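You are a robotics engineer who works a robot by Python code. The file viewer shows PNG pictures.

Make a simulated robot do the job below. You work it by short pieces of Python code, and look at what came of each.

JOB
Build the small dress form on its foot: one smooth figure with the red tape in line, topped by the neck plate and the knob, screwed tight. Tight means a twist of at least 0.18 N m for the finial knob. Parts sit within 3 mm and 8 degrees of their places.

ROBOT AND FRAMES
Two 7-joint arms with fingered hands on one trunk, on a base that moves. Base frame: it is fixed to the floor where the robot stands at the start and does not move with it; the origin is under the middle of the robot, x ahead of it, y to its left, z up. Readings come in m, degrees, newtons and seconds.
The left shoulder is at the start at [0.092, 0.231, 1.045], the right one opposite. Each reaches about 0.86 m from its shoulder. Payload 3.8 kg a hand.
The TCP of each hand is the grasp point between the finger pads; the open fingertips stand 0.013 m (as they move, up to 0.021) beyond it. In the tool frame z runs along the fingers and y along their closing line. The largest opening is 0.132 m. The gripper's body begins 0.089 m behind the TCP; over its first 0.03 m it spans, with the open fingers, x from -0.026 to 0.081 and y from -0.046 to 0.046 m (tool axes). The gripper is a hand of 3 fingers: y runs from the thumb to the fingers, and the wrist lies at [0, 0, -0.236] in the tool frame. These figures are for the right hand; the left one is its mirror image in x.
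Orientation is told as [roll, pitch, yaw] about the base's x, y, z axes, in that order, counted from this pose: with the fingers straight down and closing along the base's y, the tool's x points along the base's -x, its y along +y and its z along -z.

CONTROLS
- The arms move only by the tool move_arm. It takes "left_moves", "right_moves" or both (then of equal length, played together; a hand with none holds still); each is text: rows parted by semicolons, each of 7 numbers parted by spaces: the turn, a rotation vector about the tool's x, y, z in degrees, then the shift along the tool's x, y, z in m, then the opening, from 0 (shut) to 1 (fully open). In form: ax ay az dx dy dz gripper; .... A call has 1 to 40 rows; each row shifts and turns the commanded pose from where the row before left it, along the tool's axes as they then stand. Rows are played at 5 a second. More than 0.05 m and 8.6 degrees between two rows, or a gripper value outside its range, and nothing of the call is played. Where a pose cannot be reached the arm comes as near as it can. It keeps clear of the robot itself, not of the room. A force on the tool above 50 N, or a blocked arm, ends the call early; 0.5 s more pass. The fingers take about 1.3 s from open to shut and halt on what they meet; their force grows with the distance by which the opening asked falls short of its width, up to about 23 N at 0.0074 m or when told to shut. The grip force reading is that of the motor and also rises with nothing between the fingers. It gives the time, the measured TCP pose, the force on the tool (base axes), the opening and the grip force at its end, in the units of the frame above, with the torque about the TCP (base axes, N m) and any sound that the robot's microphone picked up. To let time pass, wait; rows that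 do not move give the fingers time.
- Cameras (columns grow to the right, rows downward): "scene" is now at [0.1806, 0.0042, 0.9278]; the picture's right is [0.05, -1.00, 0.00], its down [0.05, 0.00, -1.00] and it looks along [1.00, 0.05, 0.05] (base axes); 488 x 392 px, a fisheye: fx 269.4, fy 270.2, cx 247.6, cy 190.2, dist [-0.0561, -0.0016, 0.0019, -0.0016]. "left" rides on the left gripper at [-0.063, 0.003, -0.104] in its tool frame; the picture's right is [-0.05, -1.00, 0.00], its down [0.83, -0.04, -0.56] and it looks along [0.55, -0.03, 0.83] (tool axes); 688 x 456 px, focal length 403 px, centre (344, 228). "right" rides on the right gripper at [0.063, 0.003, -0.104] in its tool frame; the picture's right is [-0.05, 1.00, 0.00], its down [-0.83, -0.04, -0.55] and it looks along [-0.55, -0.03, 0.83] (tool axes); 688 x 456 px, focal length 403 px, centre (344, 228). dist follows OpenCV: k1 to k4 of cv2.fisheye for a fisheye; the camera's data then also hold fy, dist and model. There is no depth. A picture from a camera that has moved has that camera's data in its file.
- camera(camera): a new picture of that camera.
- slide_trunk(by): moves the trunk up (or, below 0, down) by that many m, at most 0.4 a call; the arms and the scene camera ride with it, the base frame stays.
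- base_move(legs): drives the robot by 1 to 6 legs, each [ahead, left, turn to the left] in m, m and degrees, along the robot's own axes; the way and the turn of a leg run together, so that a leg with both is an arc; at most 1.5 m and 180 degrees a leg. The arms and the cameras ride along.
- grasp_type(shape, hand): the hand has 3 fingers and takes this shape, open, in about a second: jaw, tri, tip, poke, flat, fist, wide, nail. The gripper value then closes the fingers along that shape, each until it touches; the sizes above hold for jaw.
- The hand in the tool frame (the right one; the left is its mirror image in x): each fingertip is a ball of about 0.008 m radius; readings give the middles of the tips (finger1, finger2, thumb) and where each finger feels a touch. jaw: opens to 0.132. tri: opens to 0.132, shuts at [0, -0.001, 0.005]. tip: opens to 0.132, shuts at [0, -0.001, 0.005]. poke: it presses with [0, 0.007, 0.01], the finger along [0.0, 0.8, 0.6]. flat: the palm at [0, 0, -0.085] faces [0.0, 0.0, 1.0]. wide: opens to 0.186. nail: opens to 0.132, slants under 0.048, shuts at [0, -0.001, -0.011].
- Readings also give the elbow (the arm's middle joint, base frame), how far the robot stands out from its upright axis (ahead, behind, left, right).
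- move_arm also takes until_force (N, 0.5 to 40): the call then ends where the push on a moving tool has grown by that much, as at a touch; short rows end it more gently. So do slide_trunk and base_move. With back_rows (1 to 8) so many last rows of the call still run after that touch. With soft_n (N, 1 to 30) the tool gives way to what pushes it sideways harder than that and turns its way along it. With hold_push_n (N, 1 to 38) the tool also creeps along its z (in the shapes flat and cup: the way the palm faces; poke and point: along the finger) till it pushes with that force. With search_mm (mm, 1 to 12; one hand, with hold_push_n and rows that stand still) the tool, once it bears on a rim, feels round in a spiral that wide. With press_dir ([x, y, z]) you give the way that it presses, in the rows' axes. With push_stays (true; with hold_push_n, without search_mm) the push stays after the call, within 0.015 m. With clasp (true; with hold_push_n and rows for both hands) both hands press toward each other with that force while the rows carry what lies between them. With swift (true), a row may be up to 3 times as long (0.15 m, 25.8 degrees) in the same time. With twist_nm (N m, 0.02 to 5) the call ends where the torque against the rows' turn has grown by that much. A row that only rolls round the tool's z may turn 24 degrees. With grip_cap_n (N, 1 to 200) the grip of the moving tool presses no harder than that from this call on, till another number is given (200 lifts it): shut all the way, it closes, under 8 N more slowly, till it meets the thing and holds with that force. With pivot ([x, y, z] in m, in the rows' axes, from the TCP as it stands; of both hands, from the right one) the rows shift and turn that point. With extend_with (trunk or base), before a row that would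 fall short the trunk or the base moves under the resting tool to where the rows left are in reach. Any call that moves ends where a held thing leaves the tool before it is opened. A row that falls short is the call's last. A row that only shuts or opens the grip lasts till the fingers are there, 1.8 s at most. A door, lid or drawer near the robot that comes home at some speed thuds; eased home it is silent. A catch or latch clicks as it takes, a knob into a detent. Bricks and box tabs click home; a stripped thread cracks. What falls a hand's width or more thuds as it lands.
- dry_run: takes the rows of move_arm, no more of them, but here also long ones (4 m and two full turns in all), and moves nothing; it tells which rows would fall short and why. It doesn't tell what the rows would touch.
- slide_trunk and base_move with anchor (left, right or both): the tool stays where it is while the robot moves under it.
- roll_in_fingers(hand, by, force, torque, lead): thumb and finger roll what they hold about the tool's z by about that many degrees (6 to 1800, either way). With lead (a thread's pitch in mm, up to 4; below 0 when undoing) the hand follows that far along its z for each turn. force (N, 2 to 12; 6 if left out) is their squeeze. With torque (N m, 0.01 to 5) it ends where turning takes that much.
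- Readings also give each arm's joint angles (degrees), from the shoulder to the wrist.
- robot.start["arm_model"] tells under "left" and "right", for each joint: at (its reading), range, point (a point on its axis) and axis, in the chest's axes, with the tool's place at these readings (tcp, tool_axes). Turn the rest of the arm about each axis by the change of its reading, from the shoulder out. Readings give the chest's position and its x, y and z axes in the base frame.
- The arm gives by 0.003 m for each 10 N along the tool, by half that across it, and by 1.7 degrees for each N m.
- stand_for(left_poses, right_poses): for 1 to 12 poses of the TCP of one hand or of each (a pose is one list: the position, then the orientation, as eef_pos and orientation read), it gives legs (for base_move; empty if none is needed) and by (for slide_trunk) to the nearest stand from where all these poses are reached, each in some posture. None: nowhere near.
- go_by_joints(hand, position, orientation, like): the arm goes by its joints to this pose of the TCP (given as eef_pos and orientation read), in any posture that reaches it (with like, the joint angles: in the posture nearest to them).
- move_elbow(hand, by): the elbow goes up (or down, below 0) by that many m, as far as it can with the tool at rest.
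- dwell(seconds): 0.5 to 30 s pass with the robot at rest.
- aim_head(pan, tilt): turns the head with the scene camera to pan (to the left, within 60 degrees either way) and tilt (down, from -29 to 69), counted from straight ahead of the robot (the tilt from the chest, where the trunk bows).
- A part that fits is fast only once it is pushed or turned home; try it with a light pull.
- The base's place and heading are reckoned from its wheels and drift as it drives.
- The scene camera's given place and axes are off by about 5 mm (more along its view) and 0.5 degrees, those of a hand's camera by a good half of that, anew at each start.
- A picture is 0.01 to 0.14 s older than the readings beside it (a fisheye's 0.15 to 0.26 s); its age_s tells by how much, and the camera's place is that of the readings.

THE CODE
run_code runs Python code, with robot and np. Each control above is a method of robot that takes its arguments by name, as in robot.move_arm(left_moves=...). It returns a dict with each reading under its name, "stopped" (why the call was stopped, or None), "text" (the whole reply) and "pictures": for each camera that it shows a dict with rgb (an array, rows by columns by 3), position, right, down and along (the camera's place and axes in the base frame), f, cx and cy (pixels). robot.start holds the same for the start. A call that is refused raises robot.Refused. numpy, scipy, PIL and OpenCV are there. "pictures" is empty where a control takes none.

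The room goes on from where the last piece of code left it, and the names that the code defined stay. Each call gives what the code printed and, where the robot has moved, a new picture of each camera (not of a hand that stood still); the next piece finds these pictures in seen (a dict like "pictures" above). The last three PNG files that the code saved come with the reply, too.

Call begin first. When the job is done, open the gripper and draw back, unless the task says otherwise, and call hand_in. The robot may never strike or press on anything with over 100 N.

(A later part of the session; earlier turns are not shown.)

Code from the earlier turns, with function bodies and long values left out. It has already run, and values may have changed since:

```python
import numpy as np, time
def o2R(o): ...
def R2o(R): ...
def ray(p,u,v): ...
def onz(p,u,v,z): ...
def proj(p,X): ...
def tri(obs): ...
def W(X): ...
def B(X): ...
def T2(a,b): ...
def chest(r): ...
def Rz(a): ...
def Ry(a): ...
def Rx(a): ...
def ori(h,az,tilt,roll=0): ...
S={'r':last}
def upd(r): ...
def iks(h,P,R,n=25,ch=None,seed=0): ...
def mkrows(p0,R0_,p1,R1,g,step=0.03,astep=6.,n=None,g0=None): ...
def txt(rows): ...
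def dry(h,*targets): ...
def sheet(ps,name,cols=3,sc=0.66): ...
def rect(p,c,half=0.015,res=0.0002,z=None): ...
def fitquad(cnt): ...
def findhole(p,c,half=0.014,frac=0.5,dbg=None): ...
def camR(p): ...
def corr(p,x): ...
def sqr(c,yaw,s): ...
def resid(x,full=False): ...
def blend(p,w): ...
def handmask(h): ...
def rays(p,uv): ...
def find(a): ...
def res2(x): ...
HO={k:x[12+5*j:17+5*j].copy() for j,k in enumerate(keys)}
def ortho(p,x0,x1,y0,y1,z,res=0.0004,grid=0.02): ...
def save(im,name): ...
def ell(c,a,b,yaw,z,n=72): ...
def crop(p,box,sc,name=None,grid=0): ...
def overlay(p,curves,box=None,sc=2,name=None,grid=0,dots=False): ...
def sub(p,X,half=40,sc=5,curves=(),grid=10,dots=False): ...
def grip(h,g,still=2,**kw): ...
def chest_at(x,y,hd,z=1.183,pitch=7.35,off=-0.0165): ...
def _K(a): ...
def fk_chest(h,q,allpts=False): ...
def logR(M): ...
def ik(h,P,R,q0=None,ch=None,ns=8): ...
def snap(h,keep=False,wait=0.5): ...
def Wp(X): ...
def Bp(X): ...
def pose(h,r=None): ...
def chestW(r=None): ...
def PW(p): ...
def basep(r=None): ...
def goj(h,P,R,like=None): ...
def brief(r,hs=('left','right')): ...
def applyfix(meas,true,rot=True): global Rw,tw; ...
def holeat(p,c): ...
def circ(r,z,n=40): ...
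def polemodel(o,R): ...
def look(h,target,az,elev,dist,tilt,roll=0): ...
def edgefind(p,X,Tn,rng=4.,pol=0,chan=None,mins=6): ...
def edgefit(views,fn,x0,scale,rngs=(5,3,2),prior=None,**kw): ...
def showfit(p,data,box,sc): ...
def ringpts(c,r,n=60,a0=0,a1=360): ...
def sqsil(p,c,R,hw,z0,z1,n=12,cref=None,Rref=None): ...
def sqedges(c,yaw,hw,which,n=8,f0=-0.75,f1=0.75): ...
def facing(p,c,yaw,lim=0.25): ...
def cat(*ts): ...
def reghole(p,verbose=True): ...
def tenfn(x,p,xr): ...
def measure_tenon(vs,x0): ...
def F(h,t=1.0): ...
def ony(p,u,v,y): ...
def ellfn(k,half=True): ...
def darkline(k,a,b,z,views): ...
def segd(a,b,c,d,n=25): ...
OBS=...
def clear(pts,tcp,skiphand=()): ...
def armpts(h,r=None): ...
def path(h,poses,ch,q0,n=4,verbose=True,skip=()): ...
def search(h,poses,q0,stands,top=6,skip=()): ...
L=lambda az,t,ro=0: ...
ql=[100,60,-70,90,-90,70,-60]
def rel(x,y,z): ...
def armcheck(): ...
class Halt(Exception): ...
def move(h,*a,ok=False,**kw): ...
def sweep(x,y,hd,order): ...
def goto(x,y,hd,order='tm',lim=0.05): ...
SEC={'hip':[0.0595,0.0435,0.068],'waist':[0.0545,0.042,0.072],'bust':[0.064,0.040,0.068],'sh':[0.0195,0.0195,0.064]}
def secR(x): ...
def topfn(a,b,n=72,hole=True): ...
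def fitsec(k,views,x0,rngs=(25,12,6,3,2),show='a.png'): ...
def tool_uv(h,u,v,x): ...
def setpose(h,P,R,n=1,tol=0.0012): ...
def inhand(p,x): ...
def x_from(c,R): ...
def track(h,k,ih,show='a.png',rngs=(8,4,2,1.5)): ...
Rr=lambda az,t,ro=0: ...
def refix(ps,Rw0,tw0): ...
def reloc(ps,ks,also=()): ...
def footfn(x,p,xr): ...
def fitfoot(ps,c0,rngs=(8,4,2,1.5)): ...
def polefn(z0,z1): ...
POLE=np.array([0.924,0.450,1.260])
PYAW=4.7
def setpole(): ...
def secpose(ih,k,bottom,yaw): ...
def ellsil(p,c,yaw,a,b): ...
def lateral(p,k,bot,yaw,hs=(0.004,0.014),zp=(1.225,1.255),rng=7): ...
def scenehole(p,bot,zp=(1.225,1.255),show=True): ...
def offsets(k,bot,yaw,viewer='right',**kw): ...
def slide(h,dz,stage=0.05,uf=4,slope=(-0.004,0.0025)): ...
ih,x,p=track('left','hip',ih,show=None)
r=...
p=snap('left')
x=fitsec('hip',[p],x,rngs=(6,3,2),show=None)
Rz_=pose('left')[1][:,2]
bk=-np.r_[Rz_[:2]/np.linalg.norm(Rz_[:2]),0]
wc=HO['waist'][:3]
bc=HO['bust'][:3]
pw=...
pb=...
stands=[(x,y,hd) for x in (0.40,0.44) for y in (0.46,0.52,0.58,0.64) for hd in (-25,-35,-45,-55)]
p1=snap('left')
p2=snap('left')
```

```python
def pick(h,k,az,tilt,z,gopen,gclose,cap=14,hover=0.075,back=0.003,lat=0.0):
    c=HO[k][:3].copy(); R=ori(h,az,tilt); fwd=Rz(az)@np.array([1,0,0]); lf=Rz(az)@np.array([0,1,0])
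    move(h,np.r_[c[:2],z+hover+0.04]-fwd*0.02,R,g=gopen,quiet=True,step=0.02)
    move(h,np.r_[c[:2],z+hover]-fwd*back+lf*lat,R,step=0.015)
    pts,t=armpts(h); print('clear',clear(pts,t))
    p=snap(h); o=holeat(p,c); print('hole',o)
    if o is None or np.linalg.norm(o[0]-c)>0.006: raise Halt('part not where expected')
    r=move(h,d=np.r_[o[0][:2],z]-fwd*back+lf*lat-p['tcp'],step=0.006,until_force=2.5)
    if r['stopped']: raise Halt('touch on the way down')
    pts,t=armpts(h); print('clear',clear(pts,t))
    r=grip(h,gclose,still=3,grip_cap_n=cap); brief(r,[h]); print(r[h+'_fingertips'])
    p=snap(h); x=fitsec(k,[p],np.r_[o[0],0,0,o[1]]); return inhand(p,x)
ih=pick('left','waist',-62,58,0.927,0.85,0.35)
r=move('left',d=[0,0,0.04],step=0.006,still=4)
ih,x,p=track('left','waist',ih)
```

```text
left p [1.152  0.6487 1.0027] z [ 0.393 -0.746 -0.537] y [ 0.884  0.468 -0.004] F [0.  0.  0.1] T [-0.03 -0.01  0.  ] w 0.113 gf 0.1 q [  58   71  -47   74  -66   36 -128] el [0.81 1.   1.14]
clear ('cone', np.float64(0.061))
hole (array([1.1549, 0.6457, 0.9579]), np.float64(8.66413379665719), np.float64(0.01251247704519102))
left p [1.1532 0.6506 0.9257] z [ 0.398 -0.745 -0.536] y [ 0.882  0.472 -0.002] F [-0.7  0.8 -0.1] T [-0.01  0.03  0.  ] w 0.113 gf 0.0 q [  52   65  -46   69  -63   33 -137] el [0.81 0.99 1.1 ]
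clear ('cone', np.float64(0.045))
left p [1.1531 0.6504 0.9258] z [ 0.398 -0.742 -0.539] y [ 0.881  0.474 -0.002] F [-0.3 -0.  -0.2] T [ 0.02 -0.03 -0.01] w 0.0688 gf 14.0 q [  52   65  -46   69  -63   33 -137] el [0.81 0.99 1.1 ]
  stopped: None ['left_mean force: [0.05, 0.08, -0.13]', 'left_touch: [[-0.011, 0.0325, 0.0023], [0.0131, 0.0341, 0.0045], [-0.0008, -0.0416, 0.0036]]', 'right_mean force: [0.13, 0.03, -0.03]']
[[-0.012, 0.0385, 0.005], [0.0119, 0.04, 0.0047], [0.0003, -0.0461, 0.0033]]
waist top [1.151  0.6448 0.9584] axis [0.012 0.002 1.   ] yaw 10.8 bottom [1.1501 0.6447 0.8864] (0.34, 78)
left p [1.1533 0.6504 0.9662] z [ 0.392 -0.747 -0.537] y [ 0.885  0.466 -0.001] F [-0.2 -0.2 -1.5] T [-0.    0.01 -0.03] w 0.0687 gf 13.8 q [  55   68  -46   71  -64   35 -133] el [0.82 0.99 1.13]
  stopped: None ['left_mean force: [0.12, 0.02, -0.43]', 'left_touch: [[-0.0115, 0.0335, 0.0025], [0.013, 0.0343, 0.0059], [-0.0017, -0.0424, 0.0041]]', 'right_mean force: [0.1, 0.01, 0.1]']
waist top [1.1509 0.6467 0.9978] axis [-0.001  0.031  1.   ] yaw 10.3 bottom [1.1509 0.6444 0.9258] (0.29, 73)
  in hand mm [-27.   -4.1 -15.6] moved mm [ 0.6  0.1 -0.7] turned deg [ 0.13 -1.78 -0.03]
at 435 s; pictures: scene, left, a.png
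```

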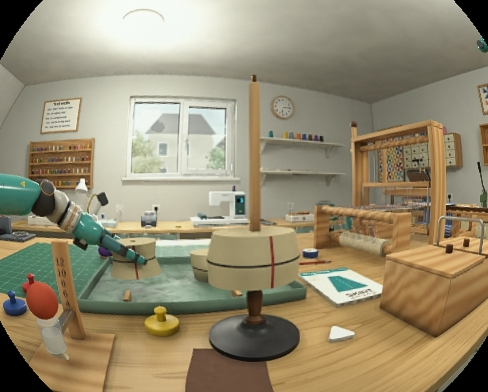

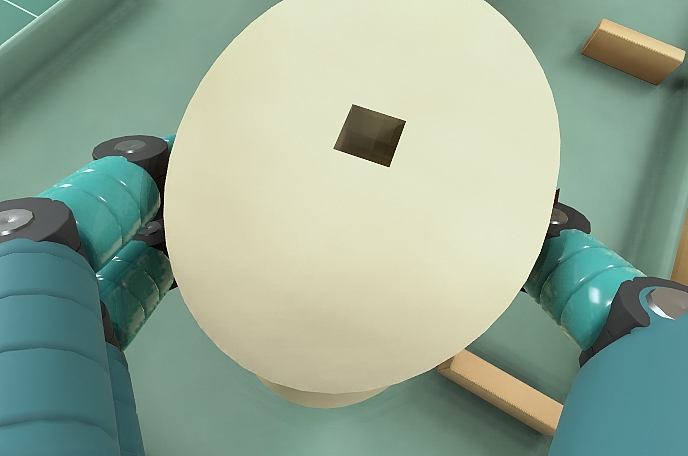

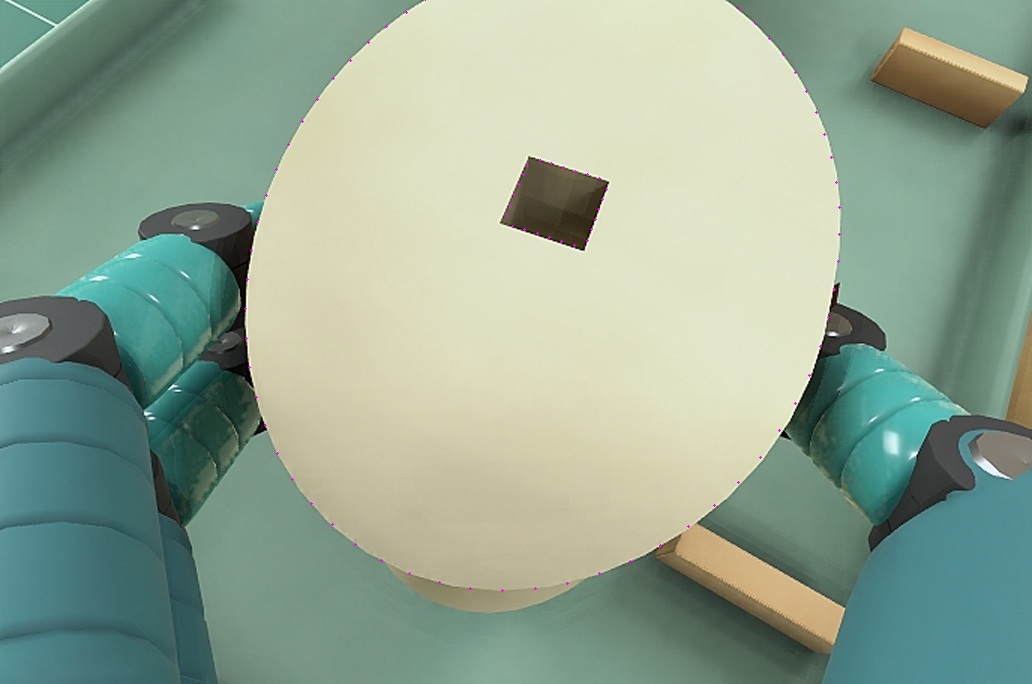

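```python
move('left',[1.12,0.68,1.15],L(-62,58),step=0.02); armcheck()
ih,x,p=track('left','waist',ih,show=None)
for az,el,tl,dd in [(35,12,93,0.25),(50,12,93,0.25),(60,12,93,0.25),(45,30,78,0.22),(60,30,78,0.22)]:
    P,R=look('right',POLE,az,el,dd,tl); print(az,el,P); path('right',[pose('right'),(P,R)],chestW(),S['r']['right_joint angles'],n=6)
```

```text
left p [1.1203 0.6793 1.1507] z [ 0.398 -0.751 -0.527] y [0.883 0.468 0.   ] F [-0.1  0.4 -0.4] T [ 0.02 -0.03  0.  ] w 0.0687 gf 13.4 q [  66   85  -44   84  -64   46 -117] el [0.79 1.03 1.22]
  stopped: None ['left_touch: [[-0.0108, 0.0338, 0.003], [0.0131, 0.0336, 0.0065], [-0.0005, -0.041, 0.0038]]']
left elbow [0.79 1.03 1.22] wrist [1.03 0.86 1.27] tcp [1.12 0.68 1.15] ('cone', np.float64(0.111))
right elbow [0.18 0.15 1.31] wrist [0.46 0.16 1.41] tcp [0.66 0.18 1.28] ('handle', np.float64(0.211))
waist top [1.1165 0.6773 1.1818] axis [-0.009  0.043  0.999] yaw 10.5 bottom [1.1172 0.6743 1.1099] (0.27, 70)
  in hand mm [-27.   -4.  -15.8] moved mm [ 0.   0.1 -0.2] turned deg [-0.11 -0.12 -0.1 ]
35 12 [0.8097 0.3736 1.2543]
    [ 70. 113. -31. 117. -57.  52. -89.] err 0.0000 marg 27 [0.18 0.15 1.31] ('handle', np.float64(0.211))
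    [ 65.  72. -40. 121. -84.  10. -92.] err 0.0000 marg 18 [0.36 0.1  1.17] ('pole', np.float64(0.068))
50 12 [0.8333 0.3466 1.2543]
    [ 70. 113. -31. 117. -57.  52. -89.] err 0.0000 marg 27 [0.18 0.15 1.31] ('handle', np.float64(0.211))
    [  60.   55.  -23.   98.  -47.   42. -138.] err 0.0000 marg 26 [0.42 0.12 1.1 ] ('pole', np.float64(0.068))
60 12 [0.8527 0.3324 1.2543]
    [ 70. 113. -31. 117. -57.  52. -89.] err 0.0000 marg 27 [0.18 0.15 1.31] ('handle', np.float64(0.211))
    [  66.   47.  -22.   79.  -42.   61. -148.] err 0.0000 marg 24 [0.47 0.15 1.11] ('pole', np.float64(0.068))
45 30 [0.8497 0.38   1.2866]
    [ 70. 113. -31. 117. -57.  52. -89.] err 0.0000 marg 27 [0.18 0.15 1.31] ('handle', np.float64(0.211))
    [  77.   58.  -32.   99.  -66.   46. -110.] err 0.0000 marg 27 [0.45 0.12 1.18] ('pole', np.float64(0.032))
60 30 [0.8704 0.3631 1.2866]
    [ 70. 113. -31. 117. -57.  52. -89.] err 0.0000 marg 27 [0.18 0.15 1.31] ('handle', np.float64(0.211))
    [  81.   48.  -30.   75.  -51.   67. -135.] err 0.0000 marg 30 [0.5  0.15 1.18] ('pole', np.float64(0.032))
at 438 s; pictures: scene, left
```

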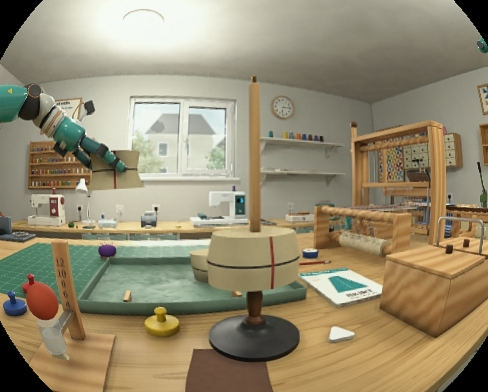

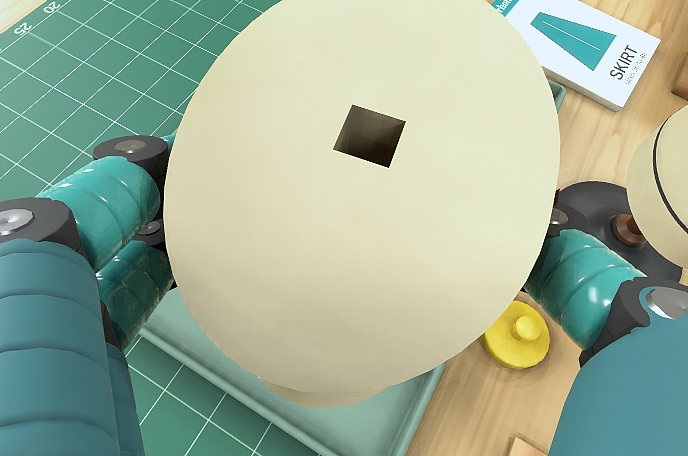

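```python
def measure_pole(h,specs,z0=1.17):
    global POLE
    ps=[]
    for az,el,dd,tl in specs:
        P,R=look(h,POLE,az,el,dd,tl); move(h,P,R,quiet=True); ps.append(snap(h))
    fn=lambda x,p,xr: sqsil(p,np.r_[x[:2],0],Rz(x[2]),x[3],z0,1.256,24,np.r_[xr[:2],1.26],Rz(xr[2]))
    x,q,d=edgefit(ps,fn,[*POLE[:2],PYAW,0.0057],[1e-3,1e-3,1,1e-3],rngs=(9,5,3,2,1.5),prior=[.02,.02,3,0.0005]); print('pole',x,q)
    ims=[]
    for p,dd in zip(ps,d):
        u,v=proj(p,POLE)[0].astype(int); im=showfit(p,dd,(u-50,max(v-40,0),u+50,max(v-40,0)+150),4); ims.append(im)
    save(np.hstack(ims),'c.png'); return x,ps
PYAW=5.3
move('right',[0.76,0.30,1.34],Rr(25,55),quiet=True)
xp,ps=measure_pole('right',[(15,50,0.22,60),(58,50,0.22,66),(58,12,0.25,93)]); armcheck()
xh=fitsec('hip',ps[:2],[0.923,0.4495,1.050,0,0,6],rngs=(8,4,2),show='a.png')
```

```text
pole [0.9226 0.4503 6.2182 0.0057] (0.19, 137)
left elbow [0.79 1.03 1.22] wrist [1.02 0.86 1.27] tcp [1.12 0.68 1.15] ('cone', np.float64(0.115))
right elbow [0.47 0.15 1.08] wrist [0.72 0.13 1.24] tcp [0.85 0.33 1.25] ('pole', np.float64(0.069))
hip top [0.9239 0.4509 1.0509] axis [-0.007 -0.002  1.   ] yaw 7.2 bottom [0.9244 0.4511 0.9829] (0.22, 171)
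at 447 s; pictures: scene, right, c.png, a.png
```

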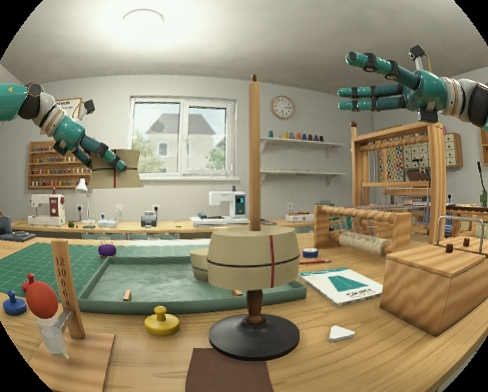

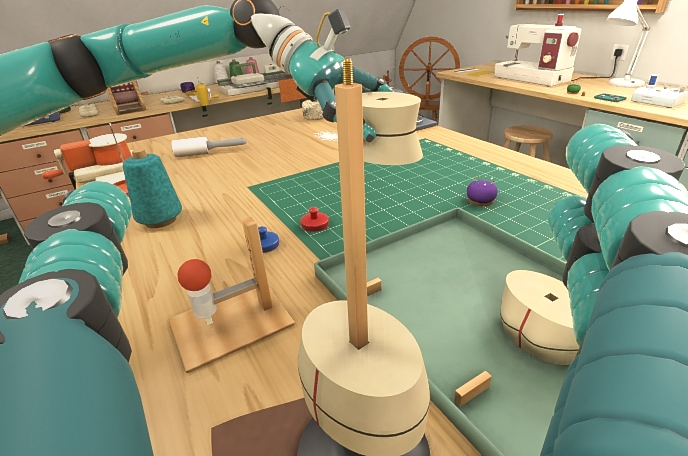

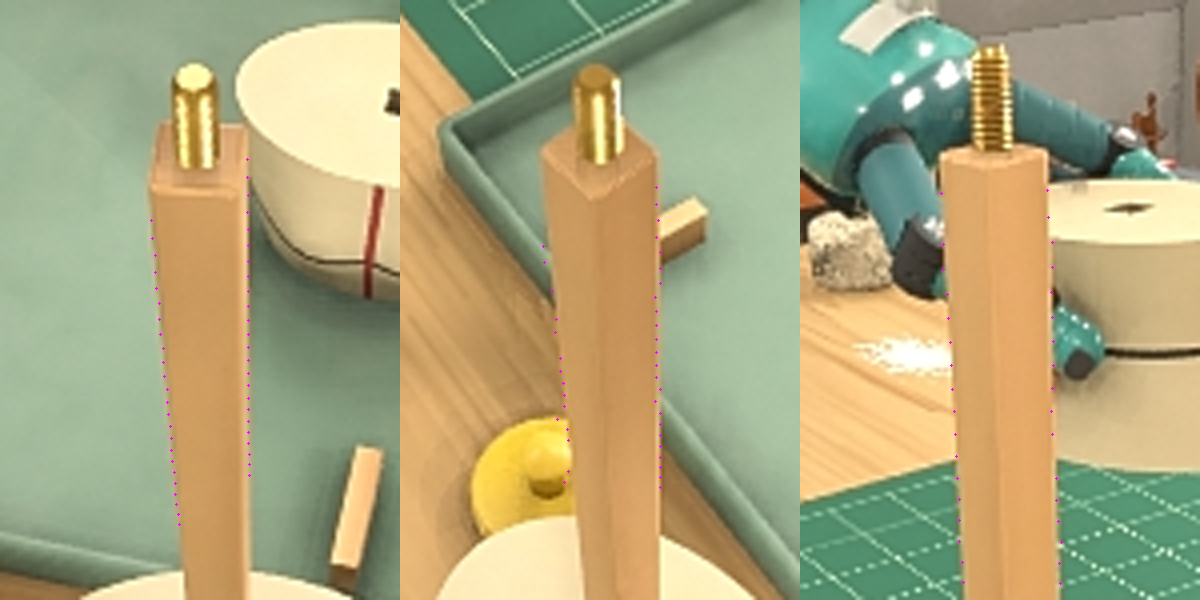

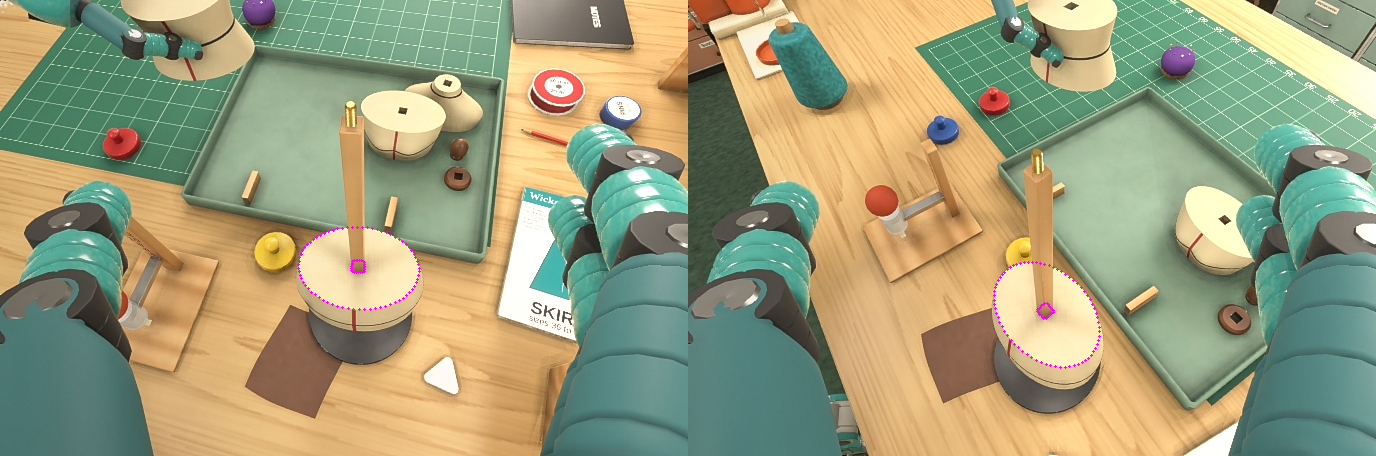

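```python
POLE=np.array([0.9226,0.4503,1.260]); PYAW=6.2; SYAW=6.6; setpole()
def over(h,k,ih,via,gap=0.028):
    P,R=secpose(ih,k,POLE+[0,0,gap],SYAW); print(P,R[:,2])
    o=path(h,[pose(h),(via,R),(P+[0,0,0.015],R),(P-[0,0,0.2],R)],chestW(),S['r'][h+'_joint angles'],skip=('pole','form'))
    if max(a[1] for a in o)>1e-3: raise Halt('reach')
    move(h,via,R,step=0.02,astep=4)
    ih,x,p=track(h,k,ih,show=None)
    P,R=secpose(ih,k,POLE+[0,0,gap],SYAW)
    if x[2]-SEC[k][2]<1.295: raise Halt('too low')
    move(h,P+[0,0,0.012],R,step=0.015,quiet=True)
    move(h,P,R,step=0.005)
    ih,x,p=track(h,k,ih); return ih,x
ih,x=over('left','waist',ih,[1.0,0.62,1.36])
bot=x[:3]-secR(x)[:,2]*0.072; print('left cam says',(bot-POLE)*1e3)
o=offsets('waist',bot,x[5])
```

```text
[0.9258 0.454  1.3289] [ 0.3422 -0.7528 -0.5624]
    [  67.   86.  -46.   84.  -62.   45. -117.] err 0.0000 marg 55 [0.79 1.04 1.22] ('cone', np.float64(0.114))
    [100.  83. -45.  88. -71.  72. -91.] err 0.0000 marg 43 [0.8  0.99 1.3 ] ('cone', np.float64(0.136))
    [111.  65. -55.  95. -87.  66. -66.] err 0.0000 marg 45 [0.83 0.89 1.33] ('cone', np.float64(0.21))
    [  89.   69.  -64.  116. -114.   47.  -49.] err 0.0000 marg 28 [0.84 0.93 1.24] ('pole', np.float64(0.138))
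left p [0.9988 0.6206 1.3611] z [ 0.343 -0.756 -0.558] y [0.913 0.408 0.008] F [-0.6 -0.3 -1.3] T [0.03 0.01 0.  ] w 0.0683 gf 14.0 q [ 98  83 -44  88 -71  72 -91] el [0.8  0.99 1.3 ]
  stopped: None ['left_touch: [[-0.0111, 0.0324, 0.0041], [0.0127, 0.0334, 0.0056], [-0.0015, -0.0413, 0.0042]]']
waist top [0.9958 0.6158 1.3923] axis [ 0.009 -0.018  1.   ] yaw 6.8 bottom [0.9952 0.6171 1.3203] (0.22, 71)
  in hand mm [-27.4  -4.2 -15.2] moved mm [-0.5 -0.2  0.6] turned deg [ 0.    1.16 -0.18]
left p [0.9287 0.4541 1.3299] z [ 0.345 -0.766 -0.543] y [0.916 0.402 0.015] F [ 0.4 -0.1  0.1] T [0.02 0.04 0.01] w 0.0683 gf 13.8 q [107  65 -53  97 -90  65 -65] el [0.83 0.89 1.31]
  stopped: None ['left_touch: [[-0.0108, 0.032, 0.003], [0.0128, 0.0348, 0.0051], [-0.0006, -0.0421, 0.0036]]']
waist top [0.9252 0.4501 1.3604] axis [-0.003  0.005  1.   ] yaw 6.5 bottom [0.9254 0.4497 1.2884] (0.27, 70)
  in hand mm [-27.4  -4.2 -15.3] moved mm [ 0.   0.1 -0.1] turned deg [-0.13 -0.15 -0.08]
left cam says [ 2.8049 -0.5786 28.4106]
right right dir [ 0.85 -0.53] offset mm 2.20 sec [-0.61  0.56] (0.28, 15) pole [-0.13  5.6 ] (0.21, 28)
scene hole (np.float64(253.31), np.float64(67.2)) z 1.2869 pole shift [0.97 5.39] offset mm -0.18
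section - pole mm [ 2.25 -0.56]
at 456 s; pictures: scene, left, a.png, b.png
```

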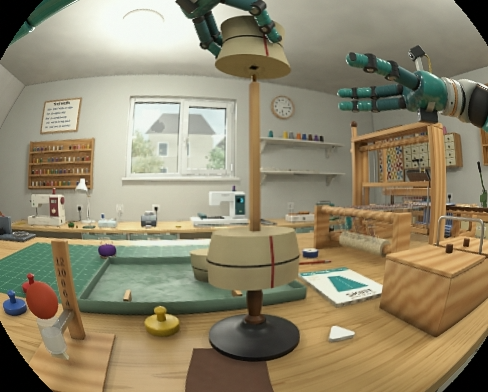

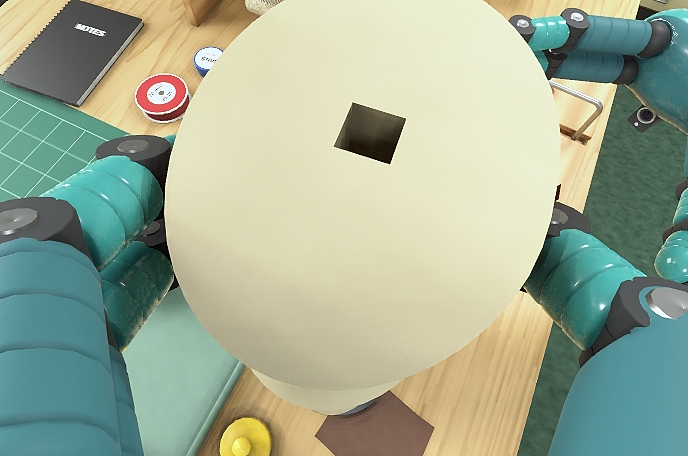

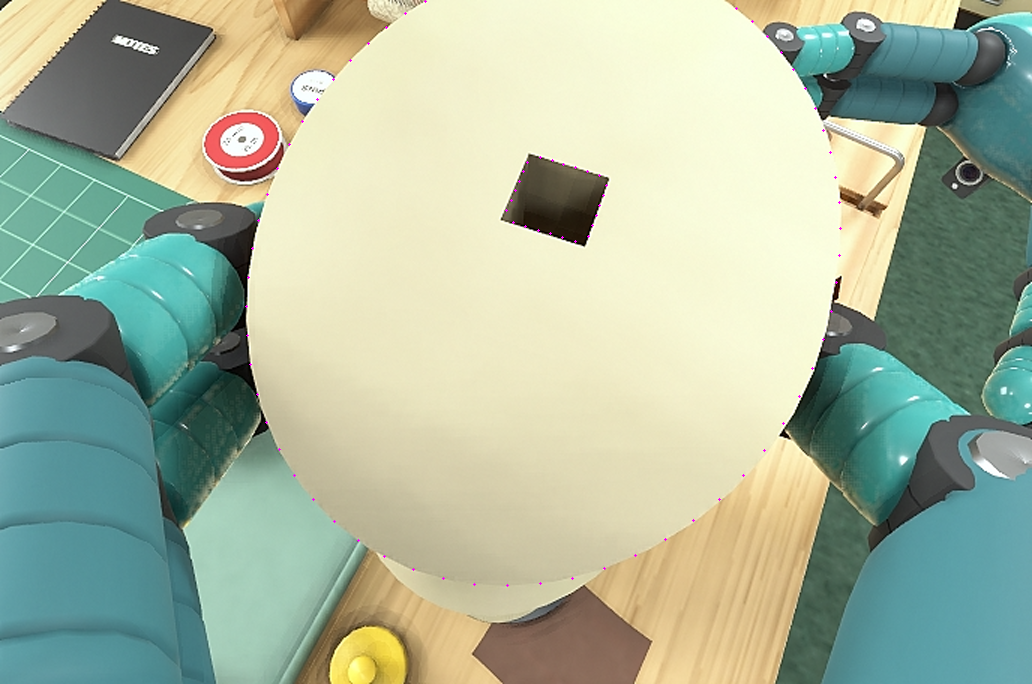

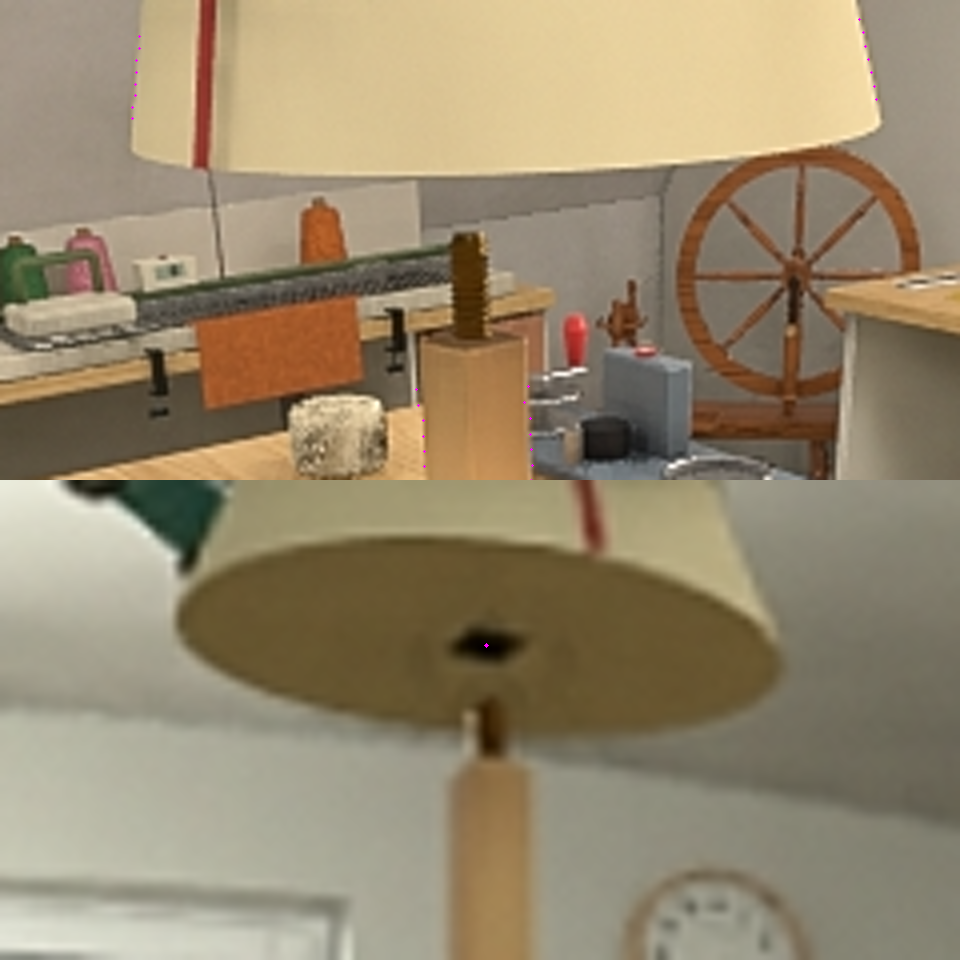

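```python
def enter(h,k,ih,o,gap,viewer):
    move(h,d=[-o[0],-o[1],-0.003],n=2,quiet=True)
    r=move(h,d=[0,0,-(gap-0.007)],step=0.003,until_force=2,quiet=True)
    if r['stopped']: raise Halt('touch at the stud')
    ih,x,p=track(h,k,ih,show=None); bot=x[:3]-secR(x)[:,2]*SEC[k][2]; print('hand cam says',(bot-POLE)*1e3)
    a=lateral(snap(viewer,wait=0),k,bot,x[5],rng=4); save(a[2],'b.png')
    if abs(a[1])>0.0004: move(h,d=-a[0]*a[1],n=1,quiet=True)
    r=move(h,d=[0,0,-0.016],step=0.001,until_force=2.5); print(F(h,1.0))
    ih,x,p=track(h,k,ih,show=None); return ih,x,r
ih,x,r=enter('left','waist',ih,[0.0024,-0.0006],0.028,'right')
```

```text
waist top [0.9235 0.4516 1.3372] axis [-0.003  0.005  1.   ] yaw 6.6 bottom [0.9237 0.4512 1.2652] (0.25, 69)
  in hand mm [-27.4  -4.2 -15.3] moved mm [ 0.  0. -0.] turned deg [-0.01 -0.04 -0.06]
hand cam says [1.1316 0.9109 5.1596]
right right dir [ 0.85 -0.53] offset mm -0.12 sec [-0.77  0.75] (0.34, 16) pole [-0.17  5.55] (0.13, 27)
left p [0.9257 0.455  1.2894] z [ 0.345 -0.766 -0.543] y [0.916 0.402 0.015] F [-0.1 -0.8 -0.8] T [-0.02 -0.03  0.01] w 0.0683 gf 13.6 q [102  67 -54 103 -94  61 -62] el [0.83 0.91 1.29]
  stopped: None ['left_touch: [[-0.0116, 0.032, 0.0044], [0.013, 0.0337, 0.0046], [-0.0006, -0.0421, 0.004]]']
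[ 0.3265 -0.5905 -0.34  ]
waist top [0.9229 0.4512 1.321 ] axis [-0.007  0.022  1.   ] yaw 6.6 bottom [0.9234 0.4496 1.249 ] (0.21, 69)
  in hand mm [-27.1  -4.1 -15.8] moved mm [ 0.3  0.  -0.5] turned deg [ 0.06 -0.99 -0.09]
at 464 s; pictures: scene, left, b.png
```

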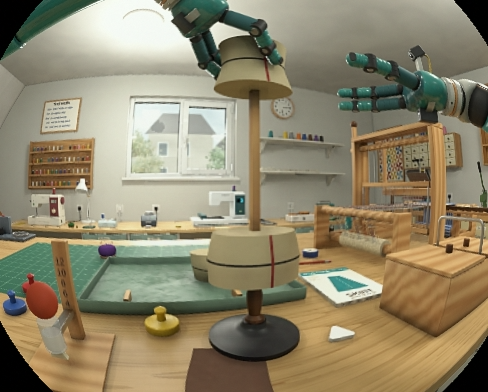

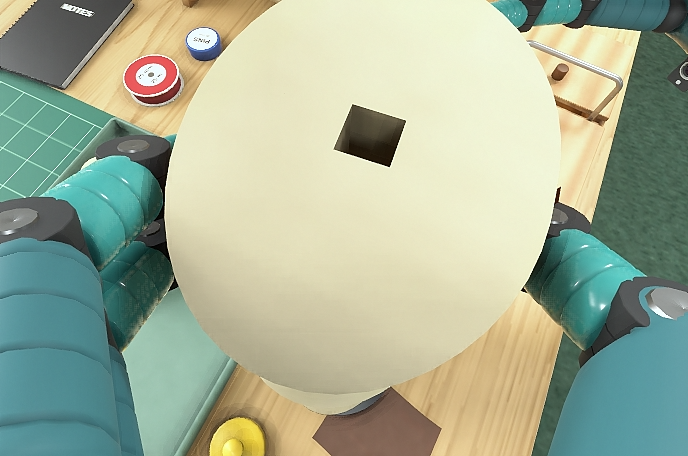

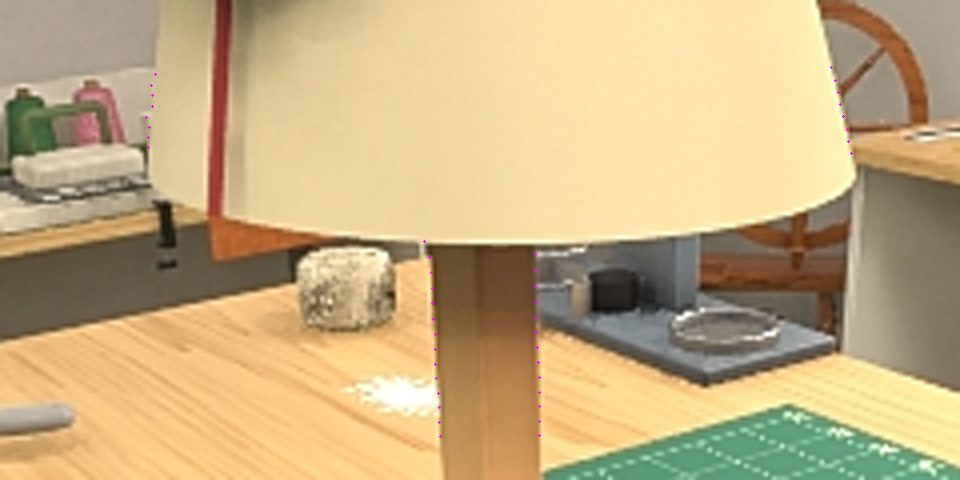

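```python
move('left',d=[0,-0.0008,0],n=1,quiet=True)
def seat(h,k,ih,zseat):
    for i in range(4):
        ih,x,p=track(h,k,ih,show=None); dz=x[2]-SEC[k][2]-zseat
        if dz<0.016: break
        r=slide(h,dz-0.011,stage=0.045,slope=(0,0),uf=5)
        if r is not None and np.linalg.norm(F(h))>3.5: raise Halt('jam')
    r=move(h,d=[0,0,-dz-0.005],step=0.0015,until_force=5); print(F(h))
    return track(h,k,ih,show='a.png')
ih,x,p=seat('left','waist',ih,1.050)
```

```text
waist top [0.9229 0.4513 1.321 ] axis [-0.007  0.022  1.   ] yaw 6.6 bottom [0.9234 0.4496 1.249 ] (0.23, 69)
  in hand mm [-27.1  -4.1 -15.8] moved mm [-0.  0. -0.] turned deg [ 0.   -0.01 -0.01]
z 1.2437 F [ 0.78 -0.71  0.15] T [0.   0.   0.04] elbow [0.84 0.92 1.27] []
z 1.2000 F [ 0.57 -0.43  0.21] T [0.   0.08 0.01] elbow [0.84 0.92 1.26] []
z 1.1574 F [1.14 0.17 0.58] T [ 0.04 -0.    0.02] elbow [0.84 0.93 1.24] []
z 1.1113 F [-1.22  0.97 -0.72] T [ 0.03  0.04 -0.02] elbow [0.84 0.93 1.21] []
z 1.1022 F [-0.71  0.79  0.28] T [ 0.04  0.01 -0.05] elbow [0.84 0.94 1.21] []
waist top [0.9231 0.4491 1.133 ] axis [-0.002  0.005  1.   ] yaw 6.1 bottom [0.9233 0.4487 1.061 ] (0.24, 56)
  in hand mm [-27.3  -4.1 -15. ] moved mm [-0.2  0.1  0.8] turned deg [0.3  0.93 0.4 ]
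left p [0.9263 0.4537 1.0912] z [ 0.343 -0.766 -0.544] y [0.916 0.4   0.014] F [-1.9  0.6  1.1] T [0.02 0.06 0.02] w 0.0683 gf 14.2 q [  80   67  -61  117 -122   45  -48] el [0.84 0.93 1.2 ]
  stopped: stopped in row 11 (left hand): the force on the tool changed by as much as was asked; the commanded pose now lies on the row's line, as far along as the tool got ['left_touch: [[-0.0104, 0.0318, 0.0048], [0.0131, 0.0343, 0.006], [-0.0006, -0.042, 0.0041]]', "stopped in row 11 (left hand): the force on the tool changed by as much as was asked; the commanded pose now lies on the row's line, as far along as the tool got"]
[-1.3392  1.0098  1.44  ]
waist top [0.9242 0.4496 1.1226] axis [ 0.029 -0.01   1.   ] yaw 8.0 bottom [0.9221 0.4503 1.0506] (0.25, 60)
  in hand mm [-28.   -3.9 -15.3] moved mm [-0.7  0.1 -0.3] turned deg [-0.83  1.55 -2.12]
at 486 s; pictures: scene, left, a.png
```

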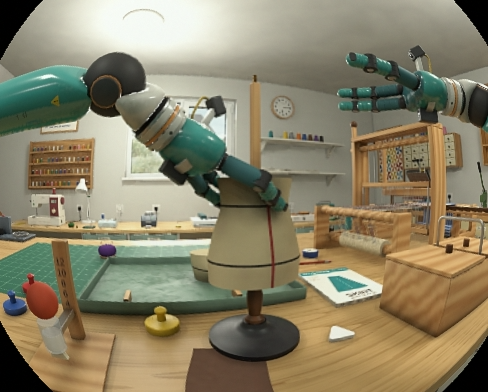

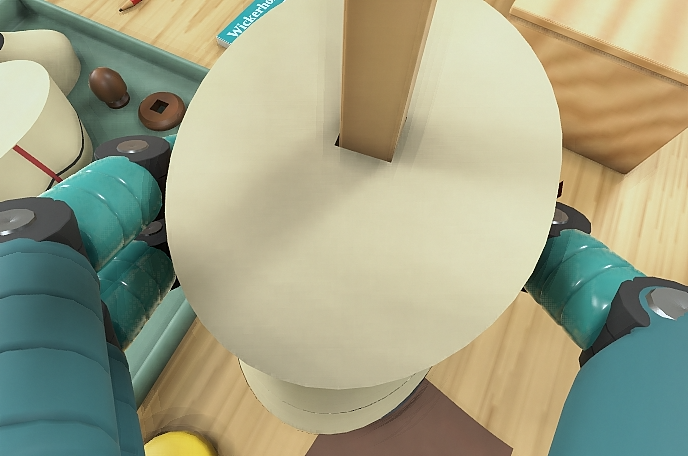

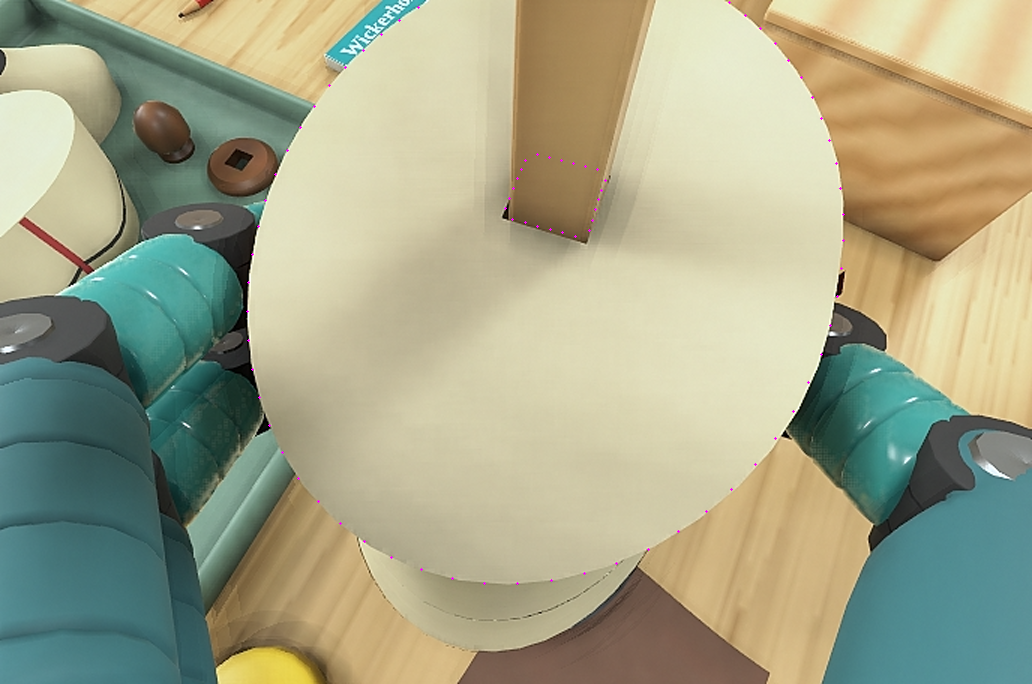

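```python
def release(h,k,x,gs):
    for g in gs: r=grip(h,g,still=2)
    brief(r,[h])
    p=snap(h); x=fitsec(k,[p],x,rngs=(8,4,2),show=None)
    z_=pose(h)[1][:,2]; bk=-np.r_[z_[:2]/np.linalg.norm(z_[:2]),0]
    move(h,d=bk*0.04+[0,0,0.03],step=0.01,quiet=True)
    p=snap(h); x=fitsec(k,[p],x,rngs=(8,4,2),show=None)
    move(h,d=bk*0.10+[0,0,0.07],step=0.02); armcheck(); return x
xw=release('left','waist',x,(0.58,0.7,1.0))
crop(snap('scene'),(190,150,320,300),6,'a.png')
```

```text
left p [0.9276 0.4521 1.091 ] z [ 0.342 -0.767 -0.543] y [0.917 0.398 0.015] F [-0.7  0.3 -0.1] T [-0.    0.01 -0.01] w 0.1319 gf 0.2 q [  80   66  -61  117 -122   45  -48] el [0.84 0.93 1.2 ]
  stopped: None ['left_mean force: [-0.08, 0.09, -0.14]', 'right_mean force: [0.04, -0.14, -0.06]']
waist top [0.9249 0.45   1.1223] axis [ 0.035 -0.008  0.999] yaw 8.3 bottom [0.9224 0.4506 1.0503] (0.32, 65)
waist top [0.924  0.4497 1.1229] axis [ 0.011 -0.005  1.   ] yaw 6.9 bottom [0.9232 0.45   1.0509] (0.22, 69)
left p [0.8713 0.5811 1.189 ] z [ 0.348 -0.767 -0.54 ] y [0.915 0.402 0.018] F [-0.2  0.2 -0.7] T [-0.01 -0.    0.02] w 0.1319 gf 0.0 q [ 82  96 -49 135 -94  44 -56] el [0.76 1.05 1.28]
left elbow [0.76 1.06 1.28] wrist [0.79 0.76 1.32] tcp [0.87 0.58 1.19] ('pole', np.float64(0.071))
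right elbow [0.47 0.15 1.08] wrist [0.72 0.14 1.24] tcp [0.85 0.34 1.25] ('pole', np.float64(0.068))
at 495 s; pictures: scene, left, a.png
```

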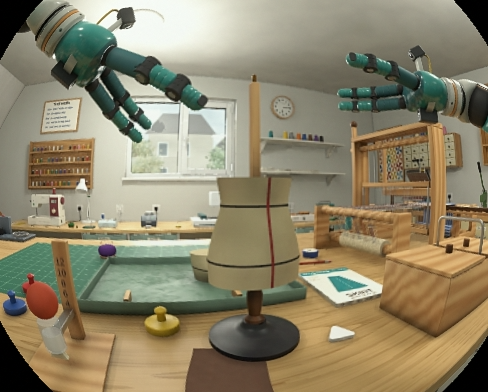

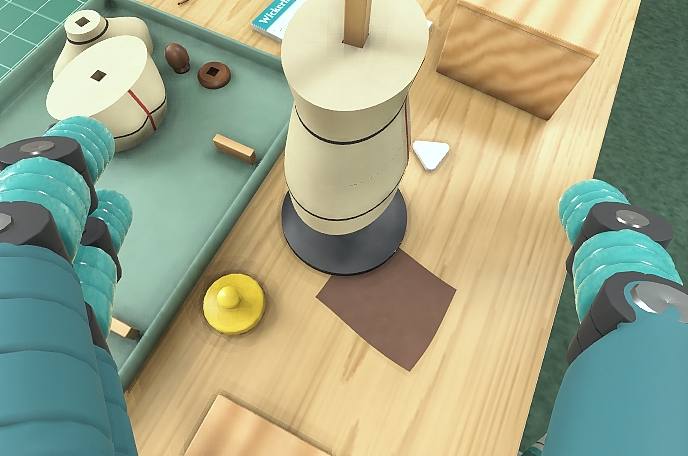

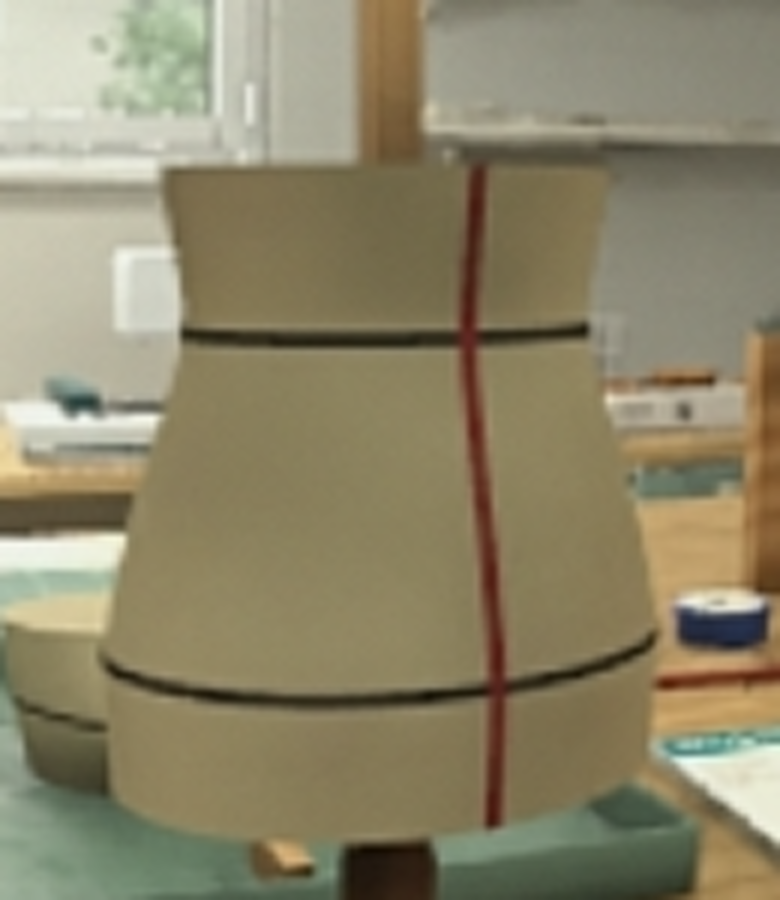

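```python
OBS['form']=([0.923,0.45,0.9],[0.923,0.45,1.08],0.07)
print('cone',tri([(ps[1],94,24),(ps[2],139,146)]))
pb=[([1.1,0.62,1.17],L(-60,45)),([bc[0],bc[1],0.935],L(-62,46)),([bc[0],bc[1],1.1],L(-62,46))]
pb2=[([1.05,0.58,1.34],L(-53,46)),([0.924,0.45,1.34],L(-53,46)),([0.924,0.45,1.17],L(-53,46))]
stands=[(x,y,hd) for x in (0.40,0.44) for y in (0.52,0.58,0.64) for hd in (-30,-38,-45,-55)]
o=search('left',pb,ql,stands); print(); o=search('left',pb+pb2,ql,stands,skip=('pole','form')); path('left',pb+pb2,chest_at(*o[0][3]),ql,skip=('pole','form'));
```

```text
cone (array([0.841 , 1.0787, 1.0711]), [0.0004822776245284874, 0.00048227762452874917])
marg 32 elbowz 1.17 clear 0.069 (0.44, 0.64, -45)
marg 29 elbowz 1.18 clear 0.061 (0.44, 0.52, -38)
marg 24 elbowz 1.19 clear 0.078 (0.44, 0.58, -45)
marg 23 elbowz 1.20 clear 0.068 (0.4, 0.52, -45)
marg 29 elbowz 1.17 clear 0.053 (0.4, 0.58, -45)
marg 36 elbowz 1.16 clear 0.053 (0.44, 0.58, -38)

marg 19 elbowz 1.15 clear 0.046 (0.44, 0.64, -38)
marg 19 elbowz 1.15 clear 0.041 (0.4, 0.64, -45)
marg 18 elbowz 1.14 clear 0.036 (0.4, 0.52, -30)
marg 13 elbowz 1.17 clear 0.069 (0.44, 0.64, -45)
marg 17 elbowz 1.15 clear 0.031 (0.4, 0.58, -38)
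marg 12 elbowz 1.16 clear 0.041 (0.4, 0.52, -38)
    [ 84. 102. -63. 102. -73.  53. -89.] err 0.0000 marg 42 [0.85 1.01 1.29] ('post', np.float64(0.16))
    [  73.   56.  -67.   54.  -78.   36. -110.] err 0.0000 marg 47 [0.93 0.81 1.15] ('post', np.float64(0.045))
    [  88.   62.  -67.   56.  -78.   52. -104.] err 0.0000 marg 54 [0.93 0.81 1.23] ('post', np.float64(0.071))
    [112.  91. -62.  94. -80.  79. -70.] err 0.0000 marg 36 [0.87 0.95 1.33] ('post', np.float64(0.183))
    [123.  72. -67. 104. -87.  82. -41.] err 0.0000 marg 33 [0.88 0.85 1.38] ('pole', np.float64(0.221))
    [ 108.   77.  -75.  125. -106.   67.  -24.] err 0.0000 marg 19 [0.9  0.87 1.32] ('pole', np.float64(0.117))
at 495 s; pictures: none, as the robot has not moved
```

```python
OBS['cone']=([0.841,1.079,0.9],[0.841,1.079,1.06],0.035)
move('right',[0.77,0.25,1.30],Rr(45,75),quiet=True)
move('left',[0.93,0.78,1.24],L(-55,50),quiet=True); armcheck()
goto(0.435,0.62,-45,'tm'); armcheck()
upd(robot.aim_head(pan=35,tilt=-8))
move('left',[1.08,0.66,1.18],L(-55,45)); armcheck()
move('left',[1.16,0.54,1.13],L(-55,42)); armcheck()
p1=snap('left')
move('left',[1.21,0.50,1.08],L(-55,42)); armcheck()
p2=snap('left')
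for k in ['bust','sh','plate']: print(k,HO[k][:4],holeat(p1,HO[k]),holeat(p2,HO[k]))
save(p1['rgb'],'a.png')
```

```text
left elbow [0.61 1.13 1.32] wrist [0.82 0.93 1.39] tcp [0.93 0.78 1.24] ('post', np.float64(0.131))
right elbow [0.38 0.1  1.17] wrist [0.61 0.09 1.36] tcp [0.77 0.25 1.3 ] ('pole', np.float64(0.18))
sweep ('left pole', np.float64(0.089))
base [  0.439   0.625 -44.665] None
left elbow [0.78 1.03 1.32] wrist [0.93 0.78 1.39] tcp [0.98 0.6  1.24] ('pole', np.float64(0.094))
right elbow [0.25 0.12 1.17] wrist [0.47 0.04 1.36] tcp [0.67 0.14 1.3 ] ('handle', np.float64(0.209))
left p [1.0791 0.6601 1.1811] z [ 0.4   -0.581 -0.708] y [0.824 0.567 0.   ] F [0.6 0.8 0.7] T [-0.01  0.02  0.  ] w 0.1319 gf 0.1 q [ 75 126 -60 112 -62  47 -92] el [0.79 1.02 1.32]
left elbow [0.79 1.02 1.32] wrist [0.98 0.8  1.35] tcp [1.08 0.66 1.18] ('post', np.float64(0.14))
right elbow [0.26 0.11 1.17] wrist [0.47 0.04 1.36] tcp [0.68 0.14 1.3 ] ('handle', np.float64(0.207))
left p [1.1616 0.5403 1.1296] z [ 0.388 -0.553 -0.737] y [ 0.817  0.576 -0.003] F [-0.1  1.4  0.1] T [-0.04  0.04  0.  ] w 0.1319 gf 0.0 q [ 76  95 -57  92 -83  55 -81] el [0.91 0.92 1.26]
left elbow [0.91 0.92 1.26] wrist [1.07 0.67 1.3 ] tcp [1.16 0.54 1.13] ('form', np.float64(0.13))
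right elbow [0.26 0.12 1.17] wrist [0.47 0.04 1.36] tcp [0.68 0.14 1.3 ] ('handle', np.float64(0.208))
left p [1.2095 0.5016 1.0774] z [ 0.38  -0.547 -0.745] y [ 0.819  0.574 -0.004] F [-0.6  0.6 -0.6] T [ 0.01  0.02 -0.03] w 0.1319 gf 0.0 q [ 75  83 -59  77 -86  53 -87] el [0.94 0.86 1.23]
left elbow [0.93 0.86 1.23] wrist [1.12 0.63 1.26] tcp [1.21 0.5  1.08] ('post', np.float64(0.149))
right elbow [0.26 0.12 1.17] wrist [0.47 0.04 1.36] tcp [0.68 0.14 1.3 ] ('handle', np.float64(0.208))
bust [ 1.2176  0.4502  0.954  -2.1834] (array([1.2192, 0.4553, 0.954 ]), np.float64(-1.8517721705668877), np.float64(0.01228978171057048)) (array([1.2187, 0.4559, 0.954 ]), np.float64(-2.1512309903568916), np.float64(0.012364368116198633))
sh [  1.2899   0.3919   0.95   -12.1712] None (array([1.2919, 0.398 , 0.95  ]), np.float64(-12.583984159361576), np.float64(0.012336226574964993))
plate [1.1583 0.3485 0.8951 1.1562] (array([1.1609, 0.3529, 0.8951]), np.float64(0.800338932449422), np.float64(0.012155734853689489)) (array([1.1605, 0.3535, 0.8951]), np.float64(2.091151189219795), np.float64(0.012353749460173102))
at 507 s; pictures: scene, right, left, a.png
```

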